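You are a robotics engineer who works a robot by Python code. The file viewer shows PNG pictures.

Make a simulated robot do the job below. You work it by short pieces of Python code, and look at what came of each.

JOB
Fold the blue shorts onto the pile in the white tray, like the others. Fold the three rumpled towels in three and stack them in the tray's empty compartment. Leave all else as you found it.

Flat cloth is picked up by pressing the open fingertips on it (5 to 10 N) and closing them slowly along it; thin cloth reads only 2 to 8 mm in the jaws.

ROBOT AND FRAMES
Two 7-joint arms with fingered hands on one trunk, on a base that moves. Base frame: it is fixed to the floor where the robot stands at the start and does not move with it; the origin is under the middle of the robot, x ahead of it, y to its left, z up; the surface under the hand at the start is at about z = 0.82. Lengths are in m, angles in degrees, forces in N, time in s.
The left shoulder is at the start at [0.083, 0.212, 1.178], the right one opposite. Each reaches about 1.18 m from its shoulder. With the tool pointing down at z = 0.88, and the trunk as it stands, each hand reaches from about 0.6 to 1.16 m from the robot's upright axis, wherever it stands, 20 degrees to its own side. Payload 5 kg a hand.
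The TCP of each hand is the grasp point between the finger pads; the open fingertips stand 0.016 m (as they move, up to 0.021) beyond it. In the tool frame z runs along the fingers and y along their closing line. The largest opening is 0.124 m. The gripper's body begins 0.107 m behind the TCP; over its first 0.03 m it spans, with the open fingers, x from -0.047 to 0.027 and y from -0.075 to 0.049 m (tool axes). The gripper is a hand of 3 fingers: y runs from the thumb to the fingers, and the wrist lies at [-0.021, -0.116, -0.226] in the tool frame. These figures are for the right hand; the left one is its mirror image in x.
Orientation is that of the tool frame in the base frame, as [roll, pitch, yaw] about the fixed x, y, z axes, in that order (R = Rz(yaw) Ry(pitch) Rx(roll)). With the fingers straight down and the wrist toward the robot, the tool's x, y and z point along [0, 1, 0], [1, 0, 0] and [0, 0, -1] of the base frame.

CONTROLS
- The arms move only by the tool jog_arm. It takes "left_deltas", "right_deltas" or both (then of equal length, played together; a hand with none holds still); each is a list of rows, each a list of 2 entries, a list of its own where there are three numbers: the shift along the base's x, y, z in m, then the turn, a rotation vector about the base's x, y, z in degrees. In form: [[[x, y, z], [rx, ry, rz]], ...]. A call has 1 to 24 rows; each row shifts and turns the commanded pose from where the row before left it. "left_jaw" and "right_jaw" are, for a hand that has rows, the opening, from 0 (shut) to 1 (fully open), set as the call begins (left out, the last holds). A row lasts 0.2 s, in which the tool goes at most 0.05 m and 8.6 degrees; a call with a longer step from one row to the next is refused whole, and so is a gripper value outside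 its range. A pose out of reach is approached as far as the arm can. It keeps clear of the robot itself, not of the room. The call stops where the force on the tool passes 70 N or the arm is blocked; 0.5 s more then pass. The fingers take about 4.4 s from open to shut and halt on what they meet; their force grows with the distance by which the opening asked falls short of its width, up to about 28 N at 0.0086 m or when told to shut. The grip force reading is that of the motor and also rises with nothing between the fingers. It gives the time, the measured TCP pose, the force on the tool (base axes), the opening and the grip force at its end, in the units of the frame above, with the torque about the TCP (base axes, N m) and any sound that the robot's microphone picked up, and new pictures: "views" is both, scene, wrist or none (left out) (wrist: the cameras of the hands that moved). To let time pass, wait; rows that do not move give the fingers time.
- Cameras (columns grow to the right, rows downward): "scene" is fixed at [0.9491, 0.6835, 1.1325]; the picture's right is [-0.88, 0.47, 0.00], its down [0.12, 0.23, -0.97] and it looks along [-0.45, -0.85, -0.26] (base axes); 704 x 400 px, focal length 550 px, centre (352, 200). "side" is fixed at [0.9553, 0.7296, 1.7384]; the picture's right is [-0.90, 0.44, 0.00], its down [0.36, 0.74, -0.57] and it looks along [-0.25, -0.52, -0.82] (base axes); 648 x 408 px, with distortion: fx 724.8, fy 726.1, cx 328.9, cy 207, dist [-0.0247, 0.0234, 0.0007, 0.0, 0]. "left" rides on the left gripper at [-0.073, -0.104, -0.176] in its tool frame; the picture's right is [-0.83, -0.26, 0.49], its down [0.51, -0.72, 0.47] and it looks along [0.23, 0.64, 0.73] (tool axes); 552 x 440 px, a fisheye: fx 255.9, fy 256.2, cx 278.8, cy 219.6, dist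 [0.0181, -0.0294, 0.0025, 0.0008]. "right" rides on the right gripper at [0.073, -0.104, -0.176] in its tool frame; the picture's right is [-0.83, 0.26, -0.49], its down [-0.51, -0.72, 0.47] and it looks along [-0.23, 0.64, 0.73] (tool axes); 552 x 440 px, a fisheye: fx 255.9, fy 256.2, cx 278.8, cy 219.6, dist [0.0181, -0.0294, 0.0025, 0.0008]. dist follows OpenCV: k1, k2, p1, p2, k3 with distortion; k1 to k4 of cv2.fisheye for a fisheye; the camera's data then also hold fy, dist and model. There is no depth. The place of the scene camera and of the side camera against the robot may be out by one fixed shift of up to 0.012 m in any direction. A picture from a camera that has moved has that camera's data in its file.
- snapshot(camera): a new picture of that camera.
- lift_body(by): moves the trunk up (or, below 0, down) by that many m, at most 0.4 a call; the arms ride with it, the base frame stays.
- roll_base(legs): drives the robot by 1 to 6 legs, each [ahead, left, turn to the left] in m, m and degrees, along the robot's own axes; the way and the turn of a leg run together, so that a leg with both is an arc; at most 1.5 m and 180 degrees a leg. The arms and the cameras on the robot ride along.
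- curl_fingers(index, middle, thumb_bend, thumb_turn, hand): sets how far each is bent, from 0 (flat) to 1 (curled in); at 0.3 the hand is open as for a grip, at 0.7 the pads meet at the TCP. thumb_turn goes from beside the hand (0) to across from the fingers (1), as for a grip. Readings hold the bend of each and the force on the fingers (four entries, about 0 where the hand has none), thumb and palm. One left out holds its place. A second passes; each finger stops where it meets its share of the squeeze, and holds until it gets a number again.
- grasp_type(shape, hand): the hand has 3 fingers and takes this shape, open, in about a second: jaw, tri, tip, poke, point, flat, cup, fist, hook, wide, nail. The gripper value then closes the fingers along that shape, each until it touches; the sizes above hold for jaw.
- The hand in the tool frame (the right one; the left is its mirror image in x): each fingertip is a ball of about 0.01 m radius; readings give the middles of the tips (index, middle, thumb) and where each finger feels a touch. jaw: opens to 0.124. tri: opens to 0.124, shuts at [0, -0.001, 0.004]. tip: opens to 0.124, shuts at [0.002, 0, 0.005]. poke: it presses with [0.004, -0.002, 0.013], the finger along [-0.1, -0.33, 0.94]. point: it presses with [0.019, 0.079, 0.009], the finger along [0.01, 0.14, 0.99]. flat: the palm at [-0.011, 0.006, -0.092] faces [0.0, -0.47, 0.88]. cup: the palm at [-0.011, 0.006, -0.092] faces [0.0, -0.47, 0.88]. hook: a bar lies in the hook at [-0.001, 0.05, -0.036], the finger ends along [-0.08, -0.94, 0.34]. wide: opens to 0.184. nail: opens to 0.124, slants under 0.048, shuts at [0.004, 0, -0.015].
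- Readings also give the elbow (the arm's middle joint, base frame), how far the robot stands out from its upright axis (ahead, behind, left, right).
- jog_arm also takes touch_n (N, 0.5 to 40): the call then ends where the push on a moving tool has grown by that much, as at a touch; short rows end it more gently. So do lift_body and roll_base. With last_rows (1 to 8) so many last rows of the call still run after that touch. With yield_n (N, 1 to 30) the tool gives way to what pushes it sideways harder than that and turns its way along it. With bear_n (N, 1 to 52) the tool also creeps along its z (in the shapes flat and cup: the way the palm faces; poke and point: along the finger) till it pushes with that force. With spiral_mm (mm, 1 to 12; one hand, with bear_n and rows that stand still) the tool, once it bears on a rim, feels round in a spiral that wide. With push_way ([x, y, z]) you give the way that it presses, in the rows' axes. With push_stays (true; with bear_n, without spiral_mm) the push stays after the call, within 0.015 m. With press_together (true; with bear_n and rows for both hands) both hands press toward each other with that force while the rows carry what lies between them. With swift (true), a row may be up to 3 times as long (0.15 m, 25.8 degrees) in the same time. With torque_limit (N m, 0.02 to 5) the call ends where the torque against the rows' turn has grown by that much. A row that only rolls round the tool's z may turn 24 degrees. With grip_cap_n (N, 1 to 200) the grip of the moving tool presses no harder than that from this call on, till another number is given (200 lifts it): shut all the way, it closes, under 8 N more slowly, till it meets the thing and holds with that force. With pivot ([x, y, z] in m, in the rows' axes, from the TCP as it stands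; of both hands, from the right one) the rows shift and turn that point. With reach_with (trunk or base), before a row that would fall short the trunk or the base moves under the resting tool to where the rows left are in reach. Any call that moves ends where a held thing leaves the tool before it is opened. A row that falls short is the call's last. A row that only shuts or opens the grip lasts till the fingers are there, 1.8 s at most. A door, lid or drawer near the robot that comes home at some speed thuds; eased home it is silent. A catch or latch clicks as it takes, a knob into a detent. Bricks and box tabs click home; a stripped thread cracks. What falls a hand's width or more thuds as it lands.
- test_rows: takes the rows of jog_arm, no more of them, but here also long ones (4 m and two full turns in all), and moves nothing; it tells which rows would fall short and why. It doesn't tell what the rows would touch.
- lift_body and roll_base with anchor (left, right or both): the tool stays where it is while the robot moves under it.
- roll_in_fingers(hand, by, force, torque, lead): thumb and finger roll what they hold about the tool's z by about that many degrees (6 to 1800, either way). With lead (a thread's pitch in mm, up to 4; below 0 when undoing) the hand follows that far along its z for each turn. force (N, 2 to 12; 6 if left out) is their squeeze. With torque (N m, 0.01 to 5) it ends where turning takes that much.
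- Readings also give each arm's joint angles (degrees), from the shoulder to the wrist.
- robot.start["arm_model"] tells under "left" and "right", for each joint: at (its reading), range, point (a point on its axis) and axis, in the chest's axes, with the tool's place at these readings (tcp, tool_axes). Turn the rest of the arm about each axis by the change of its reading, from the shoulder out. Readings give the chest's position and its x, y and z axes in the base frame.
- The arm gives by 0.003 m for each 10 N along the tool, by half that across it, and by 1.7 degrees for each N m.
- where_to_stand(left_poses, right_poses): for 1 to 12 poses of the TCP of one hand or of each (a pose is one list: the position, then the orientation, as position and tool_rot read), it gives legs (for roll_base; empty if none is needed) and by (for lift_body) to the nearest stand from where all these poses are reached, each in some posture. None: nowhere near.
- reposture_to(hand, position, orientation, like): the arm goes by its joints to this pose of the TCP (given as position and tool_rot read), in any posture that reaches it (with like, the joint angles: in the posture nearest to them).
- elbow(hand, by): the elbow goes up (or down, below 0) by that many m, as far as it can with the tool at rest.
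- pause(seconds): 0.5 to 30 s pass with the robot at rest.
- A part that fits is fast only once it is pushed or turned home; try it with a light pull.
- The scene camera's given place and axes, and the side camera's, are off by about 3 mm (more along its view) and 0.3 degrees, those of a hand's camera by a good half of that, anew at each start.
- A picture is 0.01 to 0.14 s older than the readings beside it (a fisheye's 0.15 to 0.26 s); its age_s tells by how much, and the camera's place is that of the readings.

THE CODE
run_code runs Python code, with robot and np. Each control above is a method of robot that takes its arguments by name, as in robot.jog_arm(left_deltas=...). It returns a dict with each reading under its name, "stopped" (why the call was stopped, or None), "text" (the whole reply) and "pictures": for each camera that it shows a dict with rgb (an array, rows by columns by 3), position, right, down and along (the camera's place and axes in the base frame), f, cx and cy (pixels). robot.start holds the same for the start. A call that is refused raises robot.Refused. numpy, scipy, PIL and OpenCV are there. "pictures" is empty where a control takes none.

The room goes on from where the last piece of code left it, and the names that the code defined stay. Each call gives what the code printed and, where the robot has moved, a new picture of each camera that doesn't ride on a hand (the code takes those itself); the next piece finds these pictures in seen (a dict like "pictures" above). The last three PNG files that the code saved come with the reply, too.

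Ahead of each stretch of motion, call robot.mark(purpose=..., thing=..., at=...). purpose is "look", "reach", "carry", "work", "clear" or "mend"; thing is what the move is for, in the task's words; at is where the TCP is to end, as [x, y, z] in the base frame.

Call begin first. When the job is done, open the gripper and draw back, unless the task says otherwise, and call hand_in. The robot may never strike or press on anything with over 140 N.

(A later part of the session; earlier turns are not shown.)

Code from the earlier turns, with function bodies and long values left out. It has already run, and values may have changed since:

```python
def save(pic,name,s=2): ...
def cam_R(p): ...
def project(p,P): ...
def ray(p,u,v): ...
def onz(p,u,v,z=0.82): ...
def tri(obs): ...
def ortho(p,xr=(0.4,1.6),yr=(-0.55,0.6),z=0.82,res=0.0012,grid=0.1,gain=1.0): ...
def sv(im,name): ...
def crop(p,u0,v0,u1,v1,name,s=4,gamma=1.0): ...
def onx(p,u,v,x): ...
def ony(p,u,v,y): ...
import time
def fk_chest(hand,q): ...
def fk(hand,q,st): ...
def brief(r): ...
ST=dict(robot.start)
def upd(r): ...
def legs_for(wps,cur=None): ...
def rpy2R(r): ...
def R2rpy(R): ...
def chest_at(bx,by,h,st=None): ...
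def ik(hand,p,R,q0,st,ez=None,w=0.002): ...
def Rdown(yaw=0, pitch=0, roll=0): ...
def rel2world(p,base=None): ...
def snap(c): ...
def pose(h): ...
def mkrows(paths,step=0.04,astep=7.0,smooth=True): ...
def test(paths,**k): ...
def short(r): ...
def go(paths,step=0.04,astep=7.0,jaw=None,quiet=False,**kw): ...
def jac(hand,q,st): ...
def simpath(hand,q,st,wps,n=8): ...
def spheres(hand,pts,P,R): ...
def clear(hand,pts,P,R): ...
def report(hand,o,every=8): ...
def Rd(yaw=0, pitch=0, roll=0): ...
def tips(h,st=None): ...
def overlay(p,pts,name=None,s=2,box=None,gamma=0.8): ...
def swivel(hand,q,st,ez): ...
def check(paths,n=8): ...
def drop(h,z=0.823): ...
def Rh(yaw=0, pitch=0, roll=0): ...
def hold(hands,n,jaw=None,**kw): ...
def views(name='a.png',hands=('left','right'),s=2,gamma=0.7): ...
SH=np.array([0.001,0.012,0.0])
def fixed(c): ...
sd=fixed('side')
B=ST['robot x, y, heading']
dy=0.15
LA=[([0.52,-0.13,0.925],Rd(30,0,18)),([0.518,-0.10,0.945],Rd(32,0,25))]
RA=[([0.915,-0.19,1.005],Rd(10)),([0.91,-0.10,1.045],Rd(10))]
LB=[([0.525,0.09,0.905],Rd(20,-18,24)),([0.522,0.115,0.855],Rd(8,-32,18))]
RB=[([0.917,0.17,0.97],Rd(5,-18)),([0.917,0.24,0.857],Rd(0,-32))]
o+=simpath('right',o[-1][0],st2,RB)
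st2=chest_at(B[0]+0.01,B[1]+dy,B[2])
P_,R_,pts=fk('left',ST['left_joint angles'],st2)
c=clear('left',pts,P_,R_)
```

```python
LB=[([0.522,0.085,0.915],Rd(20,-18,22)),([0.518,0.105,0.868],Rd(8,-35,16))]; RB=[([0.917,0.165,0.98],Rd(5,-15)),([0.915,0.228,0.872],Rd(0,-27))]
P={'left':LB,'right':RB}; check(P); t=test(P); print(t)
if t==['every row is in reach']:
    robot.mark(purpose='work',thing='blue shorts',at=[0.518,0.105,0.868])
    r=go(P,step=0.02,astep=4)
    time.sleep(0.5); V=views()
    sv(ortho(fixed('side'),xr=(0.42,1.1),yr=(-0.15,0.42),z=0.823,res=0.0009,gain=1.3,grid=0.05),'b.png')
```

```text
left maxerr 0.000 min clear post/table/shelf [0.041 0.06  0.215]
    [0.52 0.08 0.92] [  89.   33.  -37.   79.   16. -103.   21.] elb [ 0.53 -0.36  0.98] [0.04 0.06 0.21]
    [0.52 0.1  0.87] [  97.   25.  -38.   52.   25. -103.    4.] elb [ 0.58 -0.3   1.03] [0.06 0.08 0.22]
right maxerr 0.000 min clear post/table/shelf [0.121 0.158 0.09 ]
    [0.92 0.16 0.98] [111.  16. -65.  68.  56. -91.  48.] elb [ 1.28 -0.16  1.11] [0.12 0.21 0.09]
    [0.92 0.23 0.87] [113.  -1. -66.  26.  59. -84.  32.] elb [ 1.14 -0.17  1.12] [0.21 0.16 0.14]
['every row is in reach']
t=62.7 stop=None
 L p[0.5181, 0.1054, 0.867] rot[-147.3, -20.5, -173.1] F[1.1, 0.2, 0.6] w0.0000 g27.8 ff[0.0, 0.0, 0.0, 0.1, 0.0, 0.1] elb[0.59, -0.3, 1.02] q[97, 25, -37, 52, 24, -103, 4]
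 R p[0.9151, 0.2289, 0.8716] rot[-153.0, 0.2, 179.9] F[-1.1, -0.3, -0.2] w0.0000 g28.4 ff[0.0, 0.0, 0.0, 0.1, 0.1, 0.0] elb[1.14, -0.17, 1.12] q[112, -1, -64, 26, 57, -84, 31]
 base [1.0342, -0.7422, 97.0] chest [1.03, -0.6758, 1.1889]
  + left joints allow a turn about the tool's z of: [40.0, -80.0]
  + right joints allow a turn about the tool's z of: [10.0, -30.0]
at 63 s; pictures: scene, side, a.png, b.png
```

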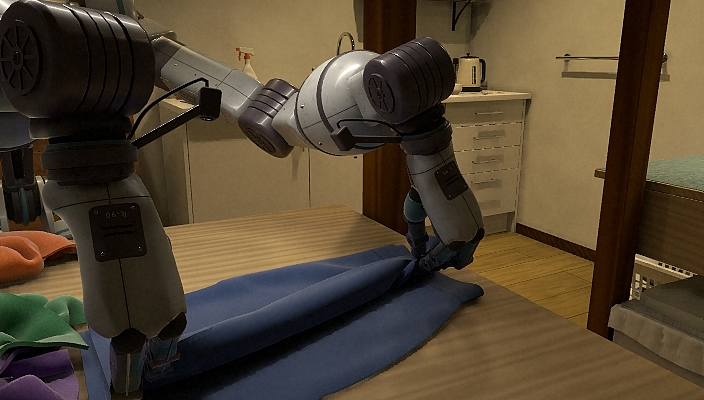

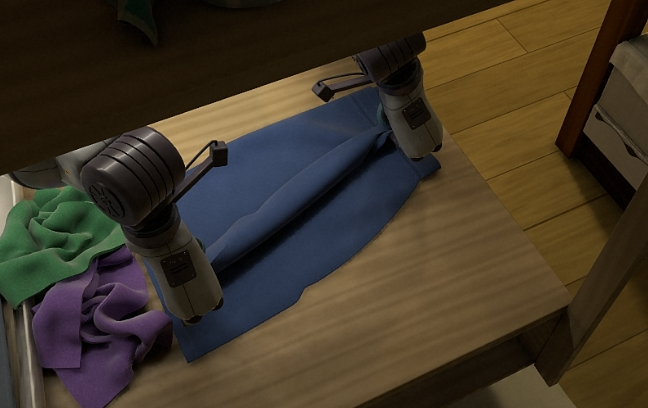

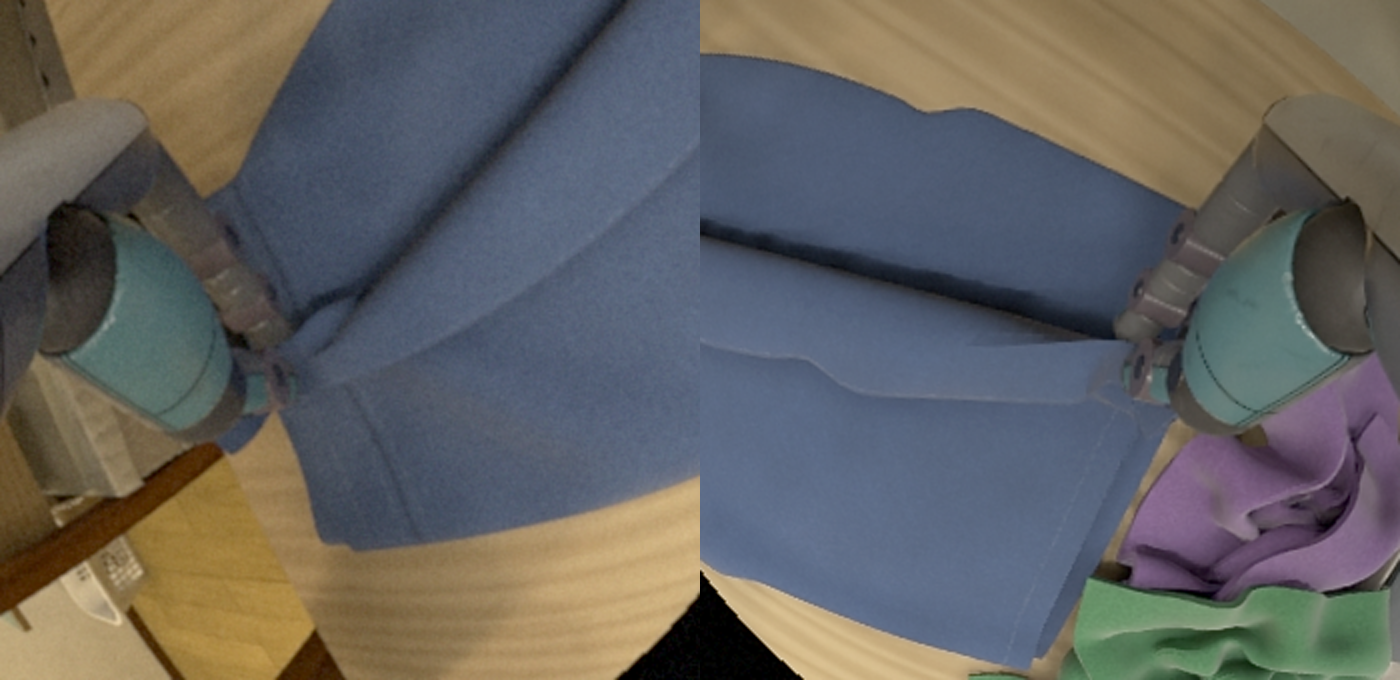

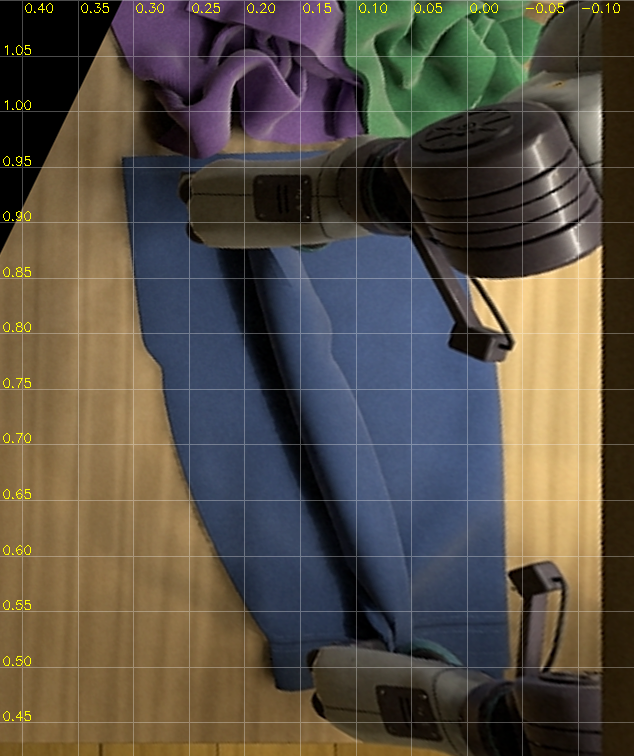

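```python
a=ortho(V['left'],xr=(0.42,1.02),yr=(-0.1,0.36),z=0.828,res=0.0007,gain=1.6,grid=0.05)
b=ortho(V['right'],xr=(0.42,1.02),yr=(-0.1,0.36),z=0.828,res=0.0007,gain=1.3,grid=0.05)
sv(np.hstack([a,b]),'a.png')
```

```text
at 63 s; pictures: a.png
```

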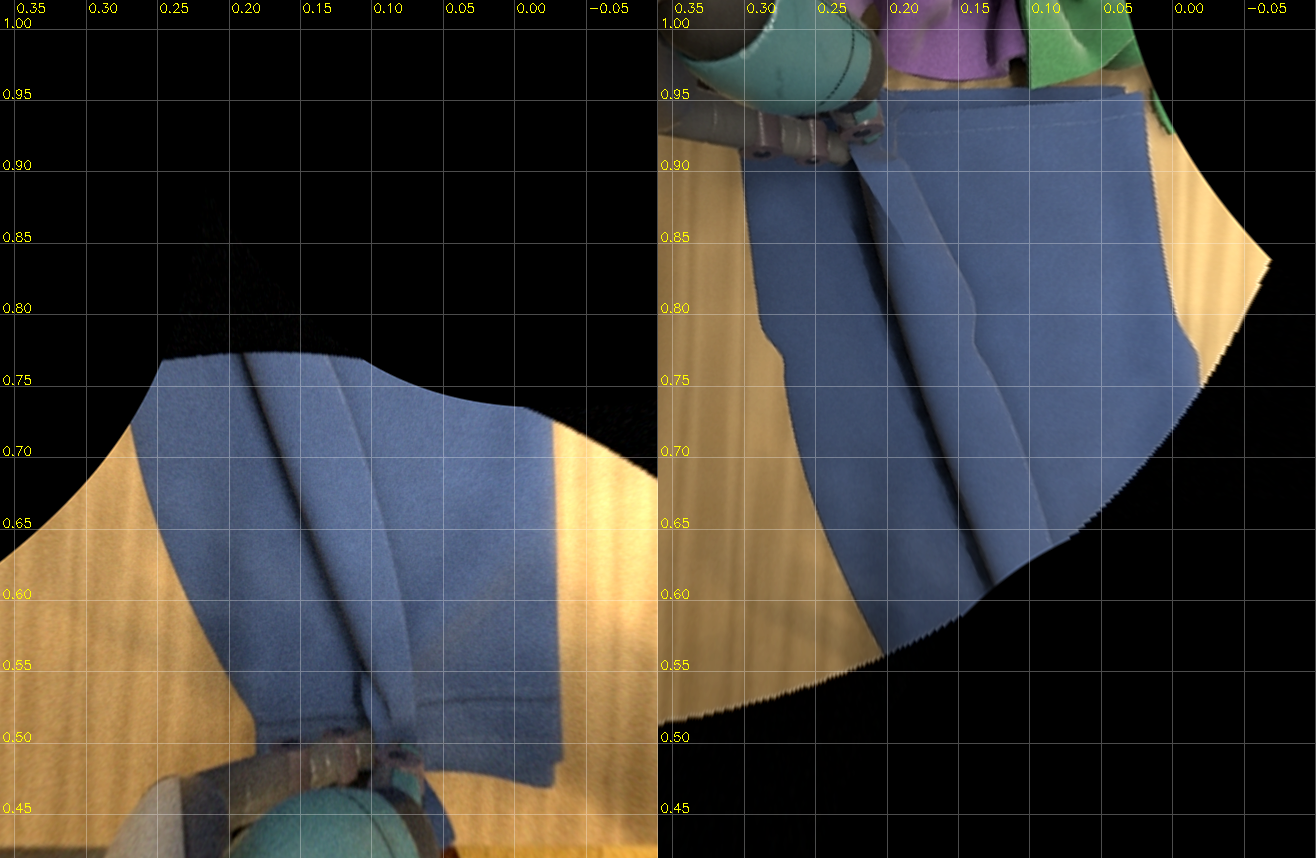

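```python
P={'left':[([0.523,0.127,0.864],Rd(5,-38,14))],'right':[([0.923,0.243,0.868],Rd(0,-24))]}
check(P); t=test(P); print(t)
if t==['every row is in reach']:
    r=go(P,step=0.01,astep=3,quiet=True)
    robot.mark(purpose='clear',thing='blue shorts',at=[0.53,0.14,0.93])
    r=hold(['left','right'],6,jaw=0.3)
    P={'left':[([0.527,0.15,0.90],Rd(8,-25,14)),([0.54,0.16,0.95],Rd(15,-5,14))],'right':[([0.92,0.268,0.905],Rd(0,-14)),([0.91,0.28,0.955],Rd(0,0))]}
    check(P); t=test(P); print(t)
    if t==['every row is in reach']: r=go(P,step=0.02,astep=6)
    time.sleep(0.5); V=views()
```

```text
left maxerr 0.000 min clear post/table/shelf [0.085 0.126 0.244]
    [0.52 0.13 0.86] [103.  20. -38.  37.  25. -99.  -2.] elb [ 0.62 -0.26  1.06] [0.09 0.13 0.24]
right maxerr 0.000 min clear post/table/shelf [0.305 0.155 0.218]
    [0.92 0.24 0.87] [112.   0. -64.  27.  56. -82.  32.] elb [ 1.15 -0.17  1.12] [0.3  0.16 0.22]
['every row is in reach']
left maxerr 0.000 min clear post/table/shelf [0.061 0.09  0.179]
    [0.53 0.15 0.9 ] [ 99.  24. -35.  52.  25. -96.   4.] elb [ 0.59 -0.29  1.03] [0.08 0.13 0.21]
    [0.54 0.16 0.95] [ 91.  30. -31.  74.  21. -90.  16.] elb [ 0.55 -0.34  0.99] [0.06 0.09 0.18]
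right maxerr 0.000 min clear post/table/shelf [0.244 0.16  0.175]
    [0.92 0.27 0.91] [112.   5. -66.  38.  51. -78.  38.] elb [ 1.18 -0.16  1.12] [0.28 0.16 0.2 ]
    [0.91 0.28 0.95] [112.  10. -68.  54.  43. -75.  48.] elb [ 1.23 -0.16  1.11] [0.24 0.2  0.17]
['every row is in reach']
t=69.0 stop=None
 L p[0.5405, 0.16, 0.95] rot[-178.7, -15.0, -164.6] F[0.1, 0.1, 0.6] w0.0365 g0.1 ff[0.0, 0.1, 0.1, 0.0, 0.1, 0.1] elb[0.55, -0.34, 0.99] q[91, 30, -32, 74, 22, -90, 16]
 R p[0.9101, 0.28, 0.9554] rot[179.9, 0.2, -180.0] F[0.2, 0.4, 0.0] w0.0380 g0.1 ff[0.0, 0.1, 0.1, 0.0, 0.0, 0.0] elb[1.23, -0.16, 1.12] q[112, 10, -70, 54, 44, -75, 49]
 base [1.0342, -0.7422, 97.0] chest [1.0297, -0.6757, 1.1892]
  + left joints allow a turn about the tool's z of: [90.0, -110.0]
  + right joints allow a turn about the tool's z of: [50.0, -70.0]
at 69 s; pictures: scene, side, a.png
```

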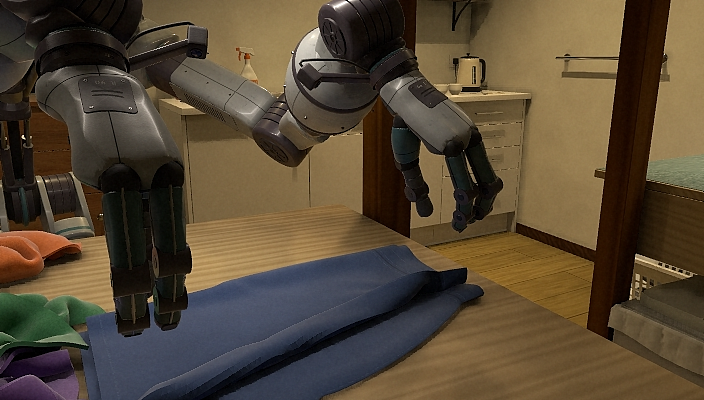

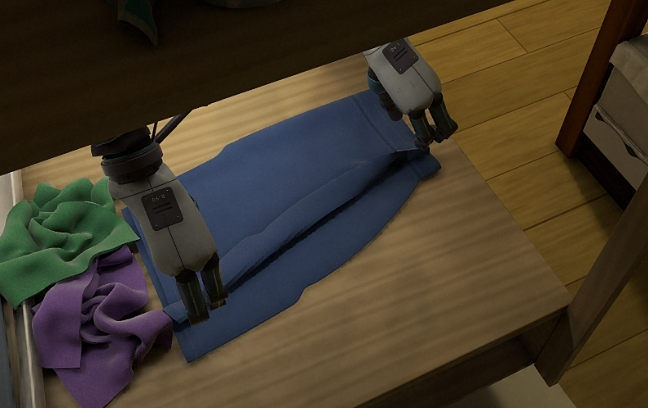

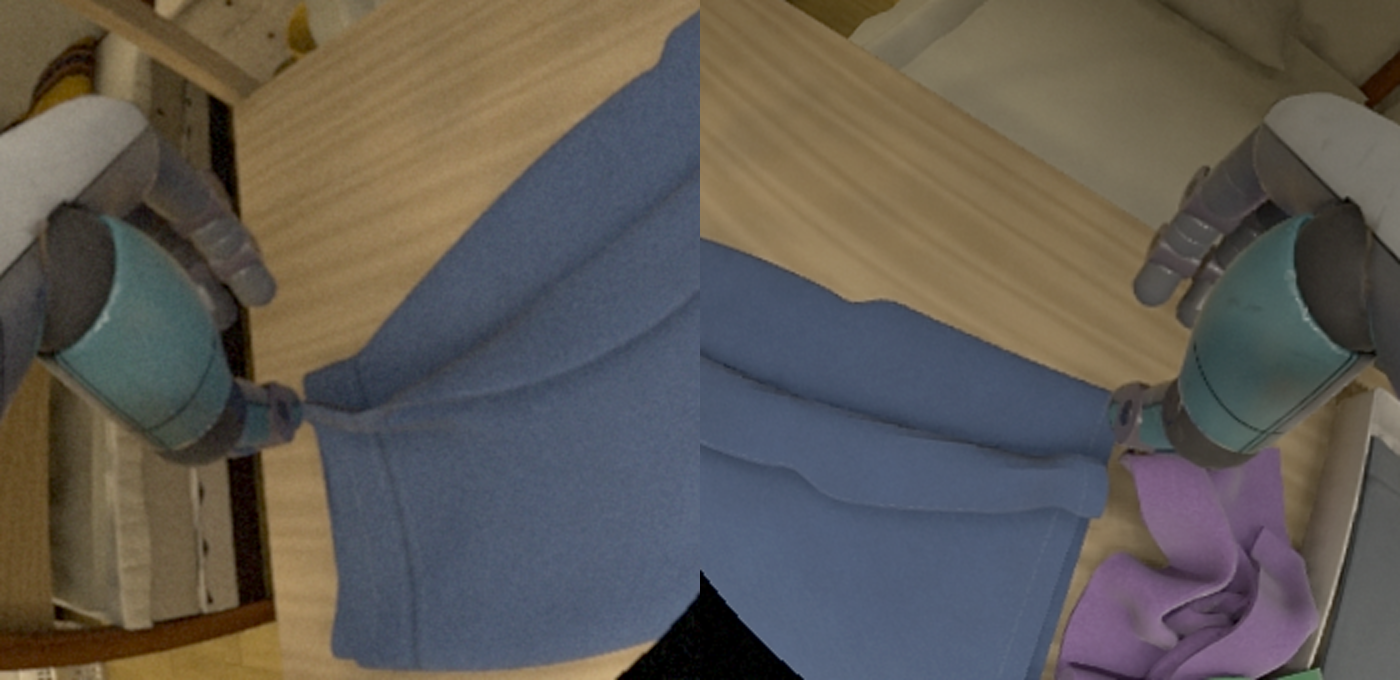

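```python
V={'left':snap('left'),'right':snap('right')}; sd=fixed('side'); sc=fixed('scene')
a=ortho(sd,xr=(0.42,1.02),yr=(-0.08,0.34),z=0.835,res=0.0009,gain=1.4,grid=0.05)
b=ortho(V['left'],xr=(0.42,1.02),yr=(-0.08,0.34),z=0.835,res=0.0009,gain=1.7,grid=0.05)
c=ortho(V['right'],xr=(0.42,1.02),yr=(-0.08,0.34),z=0.835,res=0.0009,gain=1.4,grid=0.05)
sv(np.hstack([a,b,c]),'a.png')
crop(sc,80,230,520,400,'b.png',3,0.6)
```

```text
at 69 s; pictures: a.png, b.png
```

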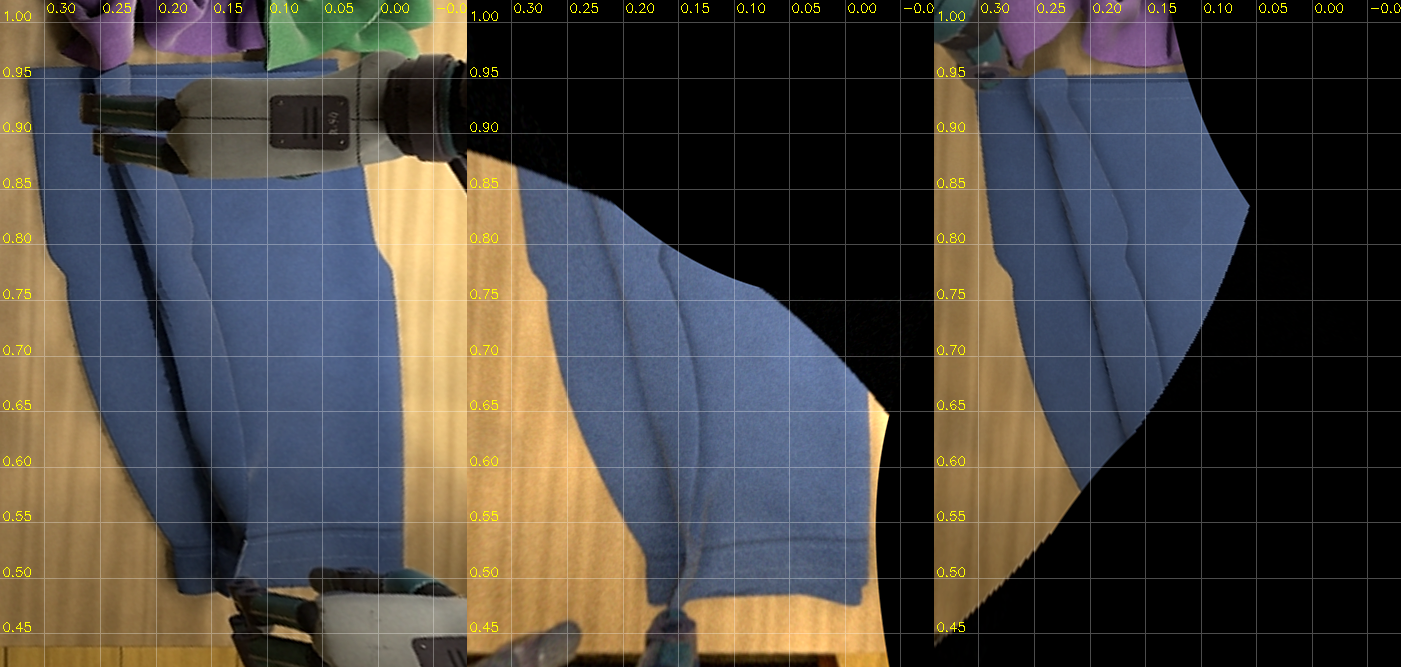

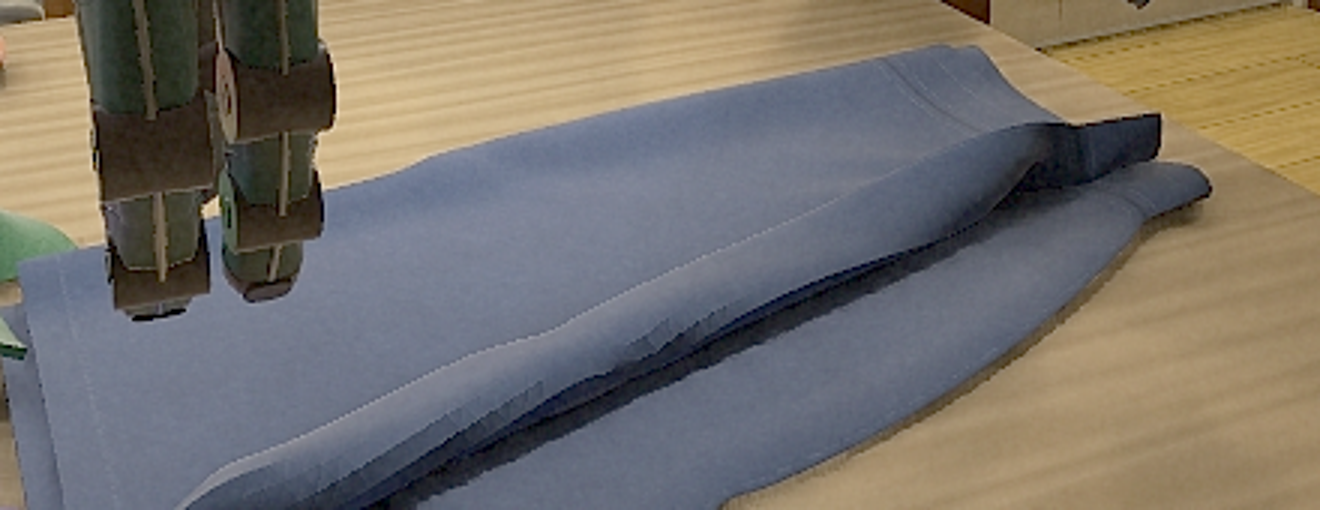

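```python
def by_tip(pt,R,off): return (np.array(pt,float)-R@np.array(off,float),R)
TH=[0,-0.051,0.003]
Rl=Rd(5,20,6); Rr=Rd(0,20,0)
P1={'left':[by_tip([0.565,0.095,0.885],Rl,TH),by_tip([0.565,0.095,0.845],Rl,TH)],'right':[by_tip([0.895,0.165,0.885],Rr,TH),by_tip([0.895,0.165,0.845],Rr,TH)]}
P2={'left':[by_tip([0.63,0.255,0.838],Rl,TH)],'right':[by_tip([0.875,0.32,0.838],Rr,TH)]}
check({h:P1[h]+P2[h] for h in P1}); print(test({h:P1[h]+P2[h] for h in P1}))
```

```text
left maxerr 0.000 min clear post/table/shelf [0.021 0.011 0.189]
    [0.56 0.14 0.91] [ 72.  38. -22.  92.  29. -62.  16.] elb [ 0.5  -0.45  0.9 ] [0.02 0.04 0.19]
    [0.56 0.14 0.87] [ 69.  37. -22.  90.  28. -58.  16.] elb [ 0.51 -0.46  0.89] [0.02 0.03 0.28]
    [0.63 0.3  0.86] [ 86.  21. -29.  60.  22. -49.  11.] elb [ 0.62 -0.32  0.94] [0.03 0.01 0.32]
right maxerr 0.000 min clear post/table/shelf [0.162 0.112 0.186]
    [0.9  0.21 0.91] [104.  20. -77.  83.  19. -74.  73.] elb [ 1.31 -0.18  1.05] [0.16 0.15 0.19]
    [0.9  0.21 0.87] [102.  20. -78.  81.  17. -72.  75.] elb [ 1.31 -0.18  1.03] [0.16 0.12 0.27]
    [0.88 0.37 0.86] [107.   2. -77.  38.  24. -49.  62.] elb [ 1.16 -0.17  1.07] [0.17 0.11 0.29]
['every row is in reach']
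at 69 s; pictures: scene, side
```

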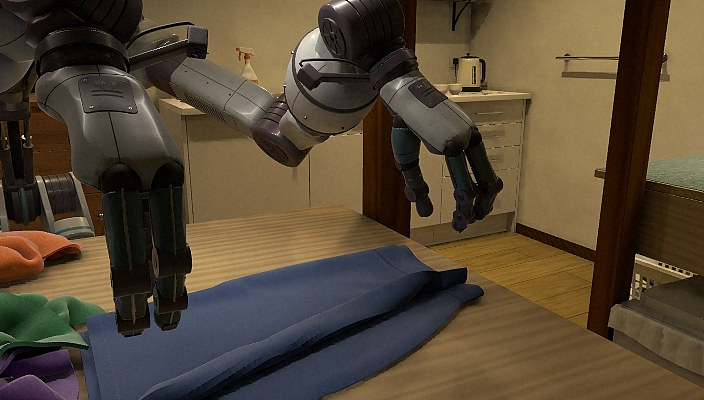

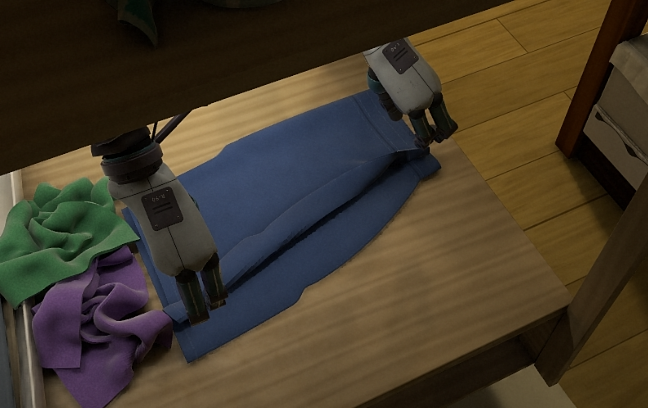

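```python
Rl=Rd(15,8,6); Rr=Rd(0,18,0); TH=[0,-0.053,0.003]
P1={'left':[by_tip([0.585,0.095,0.885],Rl,TH),by_tip([0.585,0.095,0.848],Rl,TH)],'right':[by_tip([0.895,0.165,0.885],Rr,TH),by_tip([0.895,0.165,0.843],Rr,TH)]}
P2={'left':[by_tip([0.635,0.255,0.838],Rl,TH)],'right':[by_tip([0.88,0.32,0.838],Rr,TH)]}
check({h:P1[h]+P2[h] for h in P1})
robot.mark(purpose='mend',thing='blue shorts',at=P1['left'][-1][0].round(3).tolist())
r=go(P1,step=[0.02,0.015],astep=5,jaw={'left':0.68,'right':0.68},quiet=True)
r=hold(['left','right'],6,bear_n=2); short(r)
print(tips('left'),tips('right'))
V=views()
```

```text
left maxerr 0.000 min clear post/table/shelf [0.048 0.018 0.188]
    [0.57 0.15 0.9 ] [ 78.  33. -25.  86.  23. -77.  24.] elb [ 0.53 -0.4   0.92] [0.05 0.03 0.19]
    [0.57 0.15 0.86] [ 75.  33. -26.  85.  22. -74.  25.] elb [ 0.53 -0.41  0.91] [0.05 0.02 0.26]
    [0.62 0.31 0.85] [ 93.  17. -31.  49.  18. -60.  20.] elb [ 0.65 -0.28  0.99] [0.06 0.02 0.29]
right maxerr 0.000 min clear post/table/shelf [0.166 0.114 0.186]
    [0.9  0.21 0.9 ] [105.  19. -76.  81.  22. -74.  72.] elb [ 1.31 -0.17  1.05] [0.17 0.15 0.19]
    [0.9  0.21 0.86] [102.  19. -78.  80.  19. -72.  73.] elb [ 1.3  -0.18  1.03] [0.17 0.12 0.27]
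    [0.88 0.37 0.86] [108.   1. -76.  35.  27. -48.  58.] elb [ 1.16 -0.17  1.07] [0.18 0.11 0.29]
t=72.7 stop=None
 L p[0.5715, 0.1451, 0.8557] rot[170.7, -4.1, -165.0] F[0.2, 0.1, 0.4] w0.0847 g0.1 ff[0.1, 0.0, 0.0, 0.0, 0.0, 0.0] elb[0.54, -0.41, 0.9] q[75, 33, -25, 85, 22, -74, 24]
 R p[0.8952, 0.2148, 0.8587] rot[162.2, -0.1, -180.0] F[-0.1, 0.2, 0.1] w0.0825 g0.0 ff[0.0, 0.0, 0.0, 0.0, 0.0, 0.0] elb[1.3, -0.18, 1.03] q[102, 19, -78, 79, 19, -71, 74]
 base [1.0342, -0.7422, 97.0] chest [1.0297, -0.6759, 1.1898]
  + left_mean force: [0.1, 0.31, 0.33]
  + right_mean force: [0.03, 0.14, 0.28]
  + left joints allow a turn about the tool's z of: [120.0, -140.0]
  + right joints allow a turn about the tool's z of: [100.0, -130.0]
[[0.5671 0.1969 0.8586]
 [0.5428 0.1916 0.8605]
 [0.5835 0.0953 0.8435]] [[0.8863 0.2648 0.8688]
 [0.9117 0.2651 0.8692]
 [0.8945 0.1656 0.8391]]
at 73 s; pictures: scene, side, a.png
```

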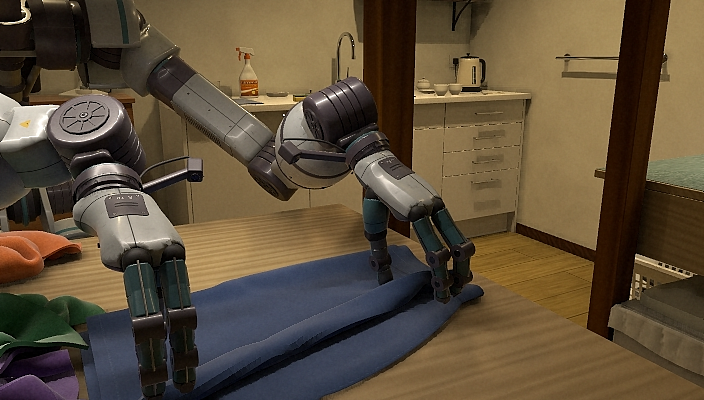

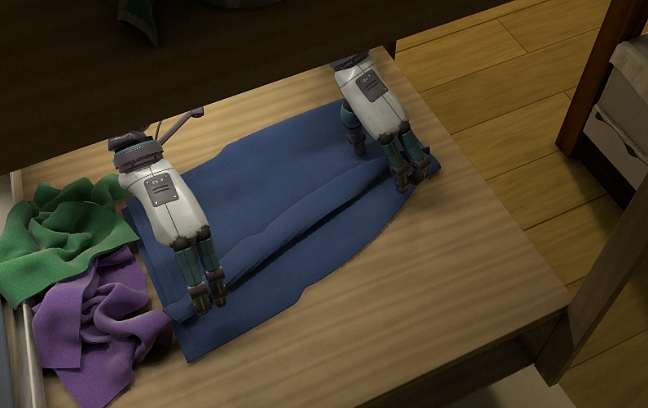

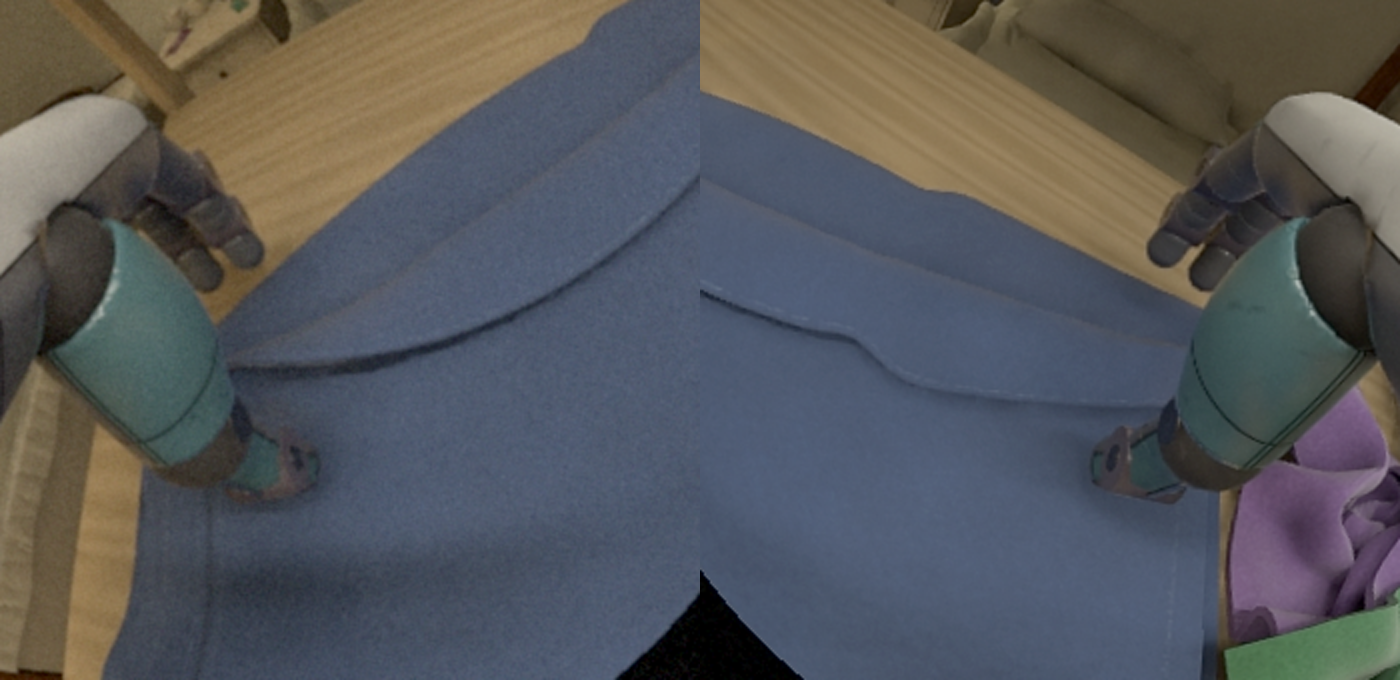

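```python
P2={'left':[by_tip([0.59,0.12,0.840],Rl,TH),by_tip([0.63,0.235,0.840],Rl,TH)],'right':[by_tip([0.893,0.19,0.835],Rr,TH),by_tip([0.88,0.305,0.835],Rr,TH)]}
r=go(P2,step=0.012)
time.sleep(0.5); V=views()
```

```text
t=76.5 stop=None
 L p[0.6171, 0.2856, 0.8519] rot[170.8, -3.3, -165.1] F[-0.8, -0.9, 2.2] w0.0844 g0.0 ff[0.0, 0.1, 0.0, 0.0, 0.1, 0.0] elb[0.63, -0.3, 0.97] q[90, 18, -29, 55, 17, -63, 20]
 R p[0.8801, 0.3556, 0.8533] rot[162.2, 0.0, 180.0] F[0.2, -0.9, 0.5] w0.0836 g0.1 ff[0.0, 0.1, 0.1, 0.0, 0.0, 0.1] elb[1.18, -0.17, 1.07] q[107, 4, -76, 40, 25, -51, 60]
 base [1.0342, -0.7422, 97.0] chest [1.0296, -0.6761, 1.1888]
  + left joints allow a turn about the tool's z of: [60.0, -70.0]
  + right joints allow a turn about the tool's z of: [30.0, -40.0]
at 77 s; pictures: scene, side, a.png
```

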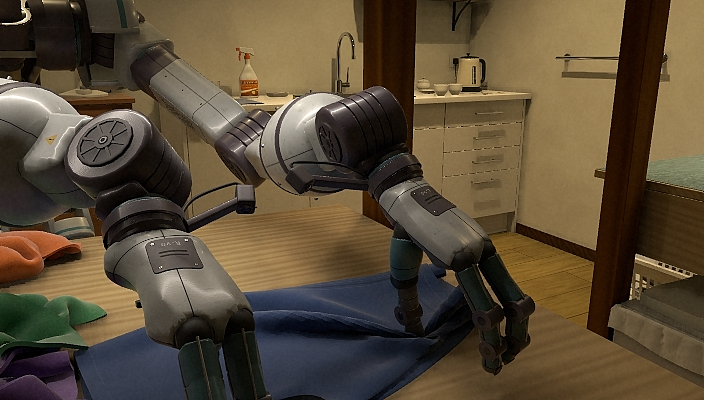

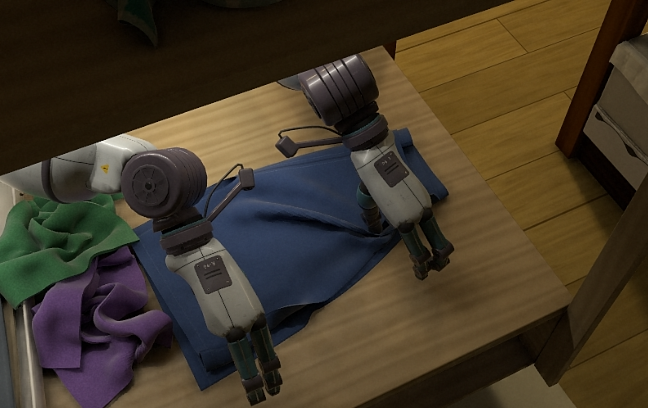

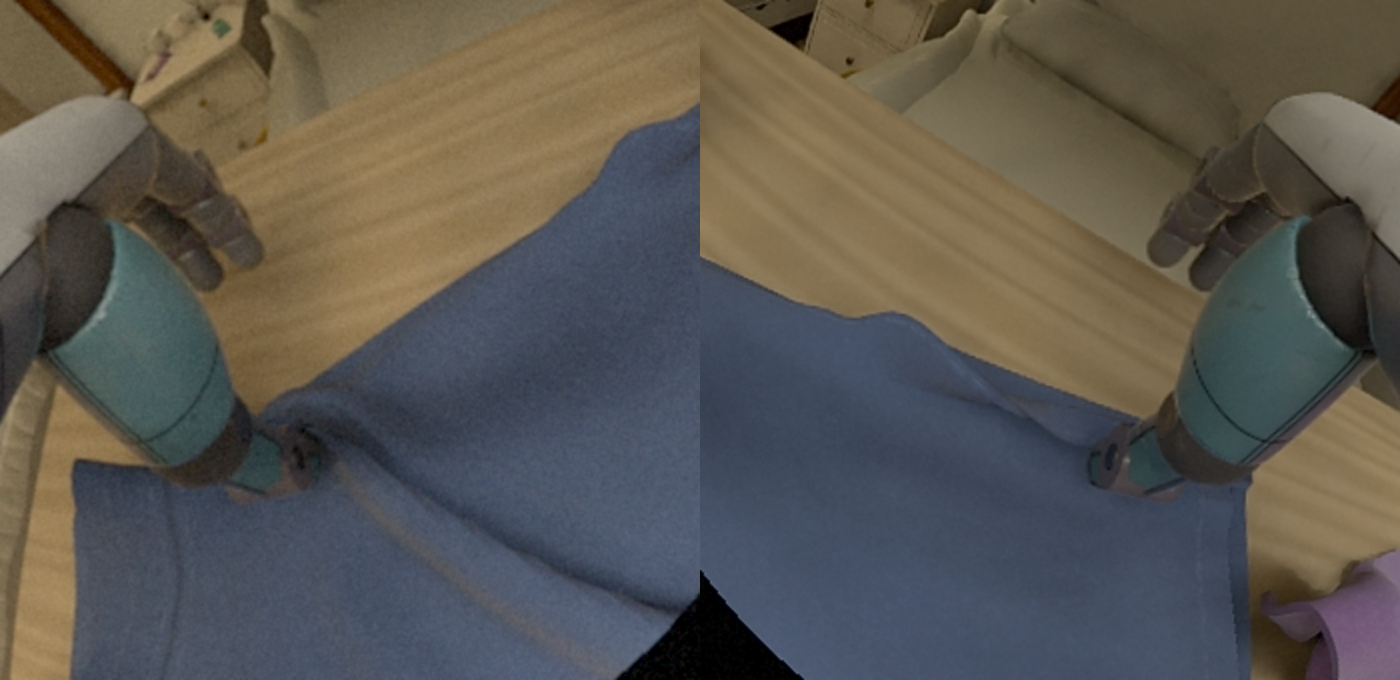

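```python
robot.mark(purpose='clear',thing='blue shorts',at=[0.62,0.15,0.99])
P={'left':[([0.617,0.283,0.89],Rl),([0.60,0.16,0.99],Rd(10,0,0))],'right':[([0.885,0.37,0.885],Rr),([0.95,0.20,1.0],Rd(10,0))]}
check(P)
r=go(P,step=[0.015,0.035])
time.sleep(0.5)
def tops(xr=(0.42,1.02),yr=(-0.08,0.42),z=0.828,res=0.001,name='a.png',cams=('side','left','right')):
    global V
    V={c:(fixed(c) if c in('side','scene') else snap(c)) for c in cams}
    g={'side':1.4,'left':1.7,'right':1.4,'scene':1.5}
    sv(np.hstack([ortho(V[c],xr=xr,yr=yr,z=z,res=res,gain=g[c],grid=0.05) for c in cams]),name)
tops()
```

```text
left maxerr 0.000 min clear post/table/shelf [0.067 0.07  0.14 ]
    [0.62 0.28 0.89] [ 92.  19. -29.  57.  18. -66.  20.] elb [ 0.63 -0.29  0.98] [0.12 0.07 0.26]
    [0.6  0.16 0.99] [ 90.  28. -23.  78.  31. -90.  16.] elb [ 0.56 -0.33  0.98] [0.07 0.08 0.14]
right maxerr 0.000 min clear post/table/shelf [0.137 0.115 0.13 ]
    [0.89 0.37 0.89] [109.   3. -75.  38.  28. -51.  57.] elb [ 1.17 -0.17  1.08] [0.29 0.11 0.27]
    [0.95 0.2  1.  ] [112.  23. -69.  77.  50. -80.  47.] elb [ 1.34 -0.17  1.12] [0.14 0.16 0.13]
t=79.6 stop=None
 L p[0.5999, 0.1605, 0.9885] rot[-179.9, 0.0, -170.0] F[-0.1, 0.2, 0.1] w0.0844 g0.1 ff[0.0, 0.1, 0.0, 0.1, 0.1, 0.0] elb[0.56, -0.33, 0.98] q[90, 28, -24, 78, 32, -90, 16]
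 R p[0.9498, 0.2, 1.0004] rot[179.6, 0.3, -169.8] F[0.2, 0.1, -0.1] w0.0821 g0.1 ff[0.0, 0.0, 0.0, 0.0, 0.1, 0.0] elb[1.34, -0.17, 1.12] q[112, 23, -70, 78, 50, -79, 47]
 base [1.0342, -0.7422, 97.0] chest [1.0296, -0.6754, 1.189]
  + left joints allow a turn about the tool's z of: [90.0, -70.0]
  + right joints allow a turn about the tool's z of: [100.0, -100.0]
at 80 s; pictures: scene, side, a.png
```

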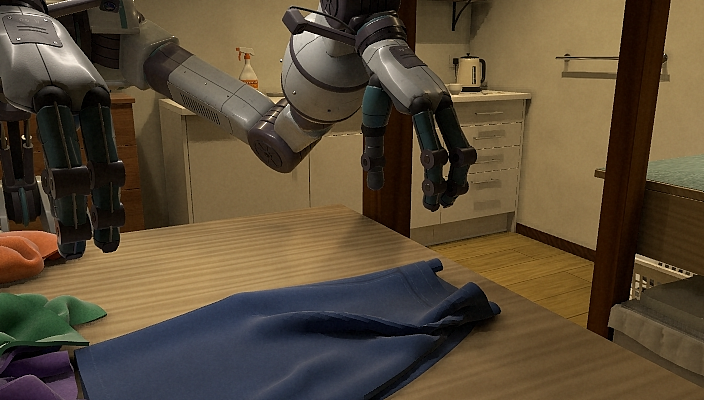

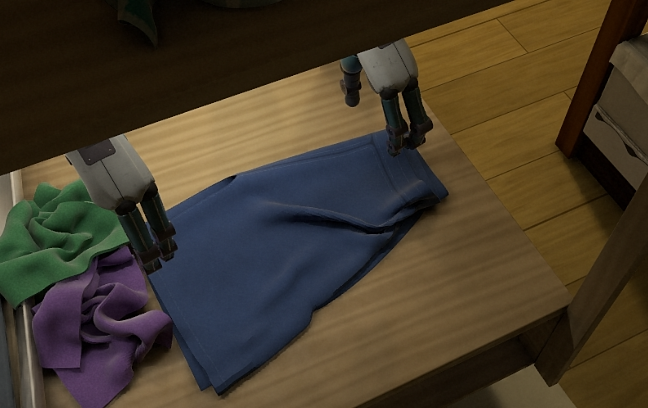

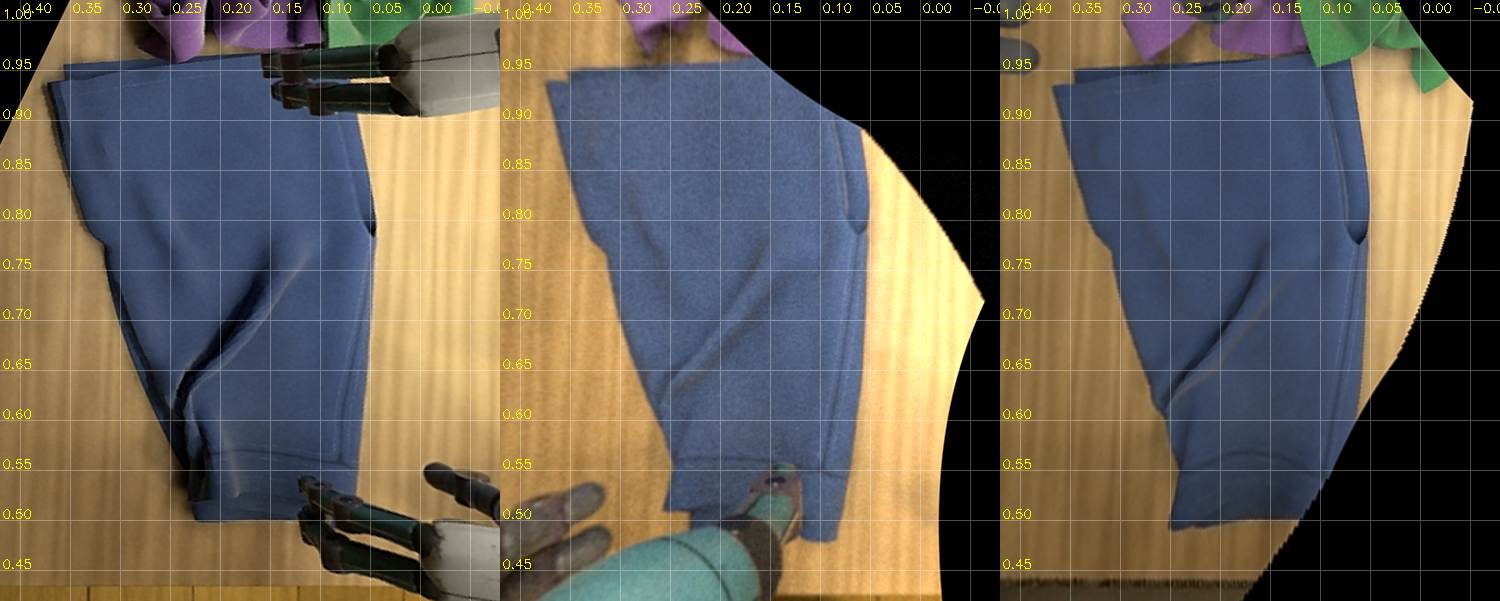

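```python
sc=fixed('scene')
crop(sc,200,240,520,400,'a.png',4,0.55)
crop(V['side'],140,110,460,400,'b.png',3.5,0.6)
```

```text
at 80 s; pictures: a.png, b.png
```

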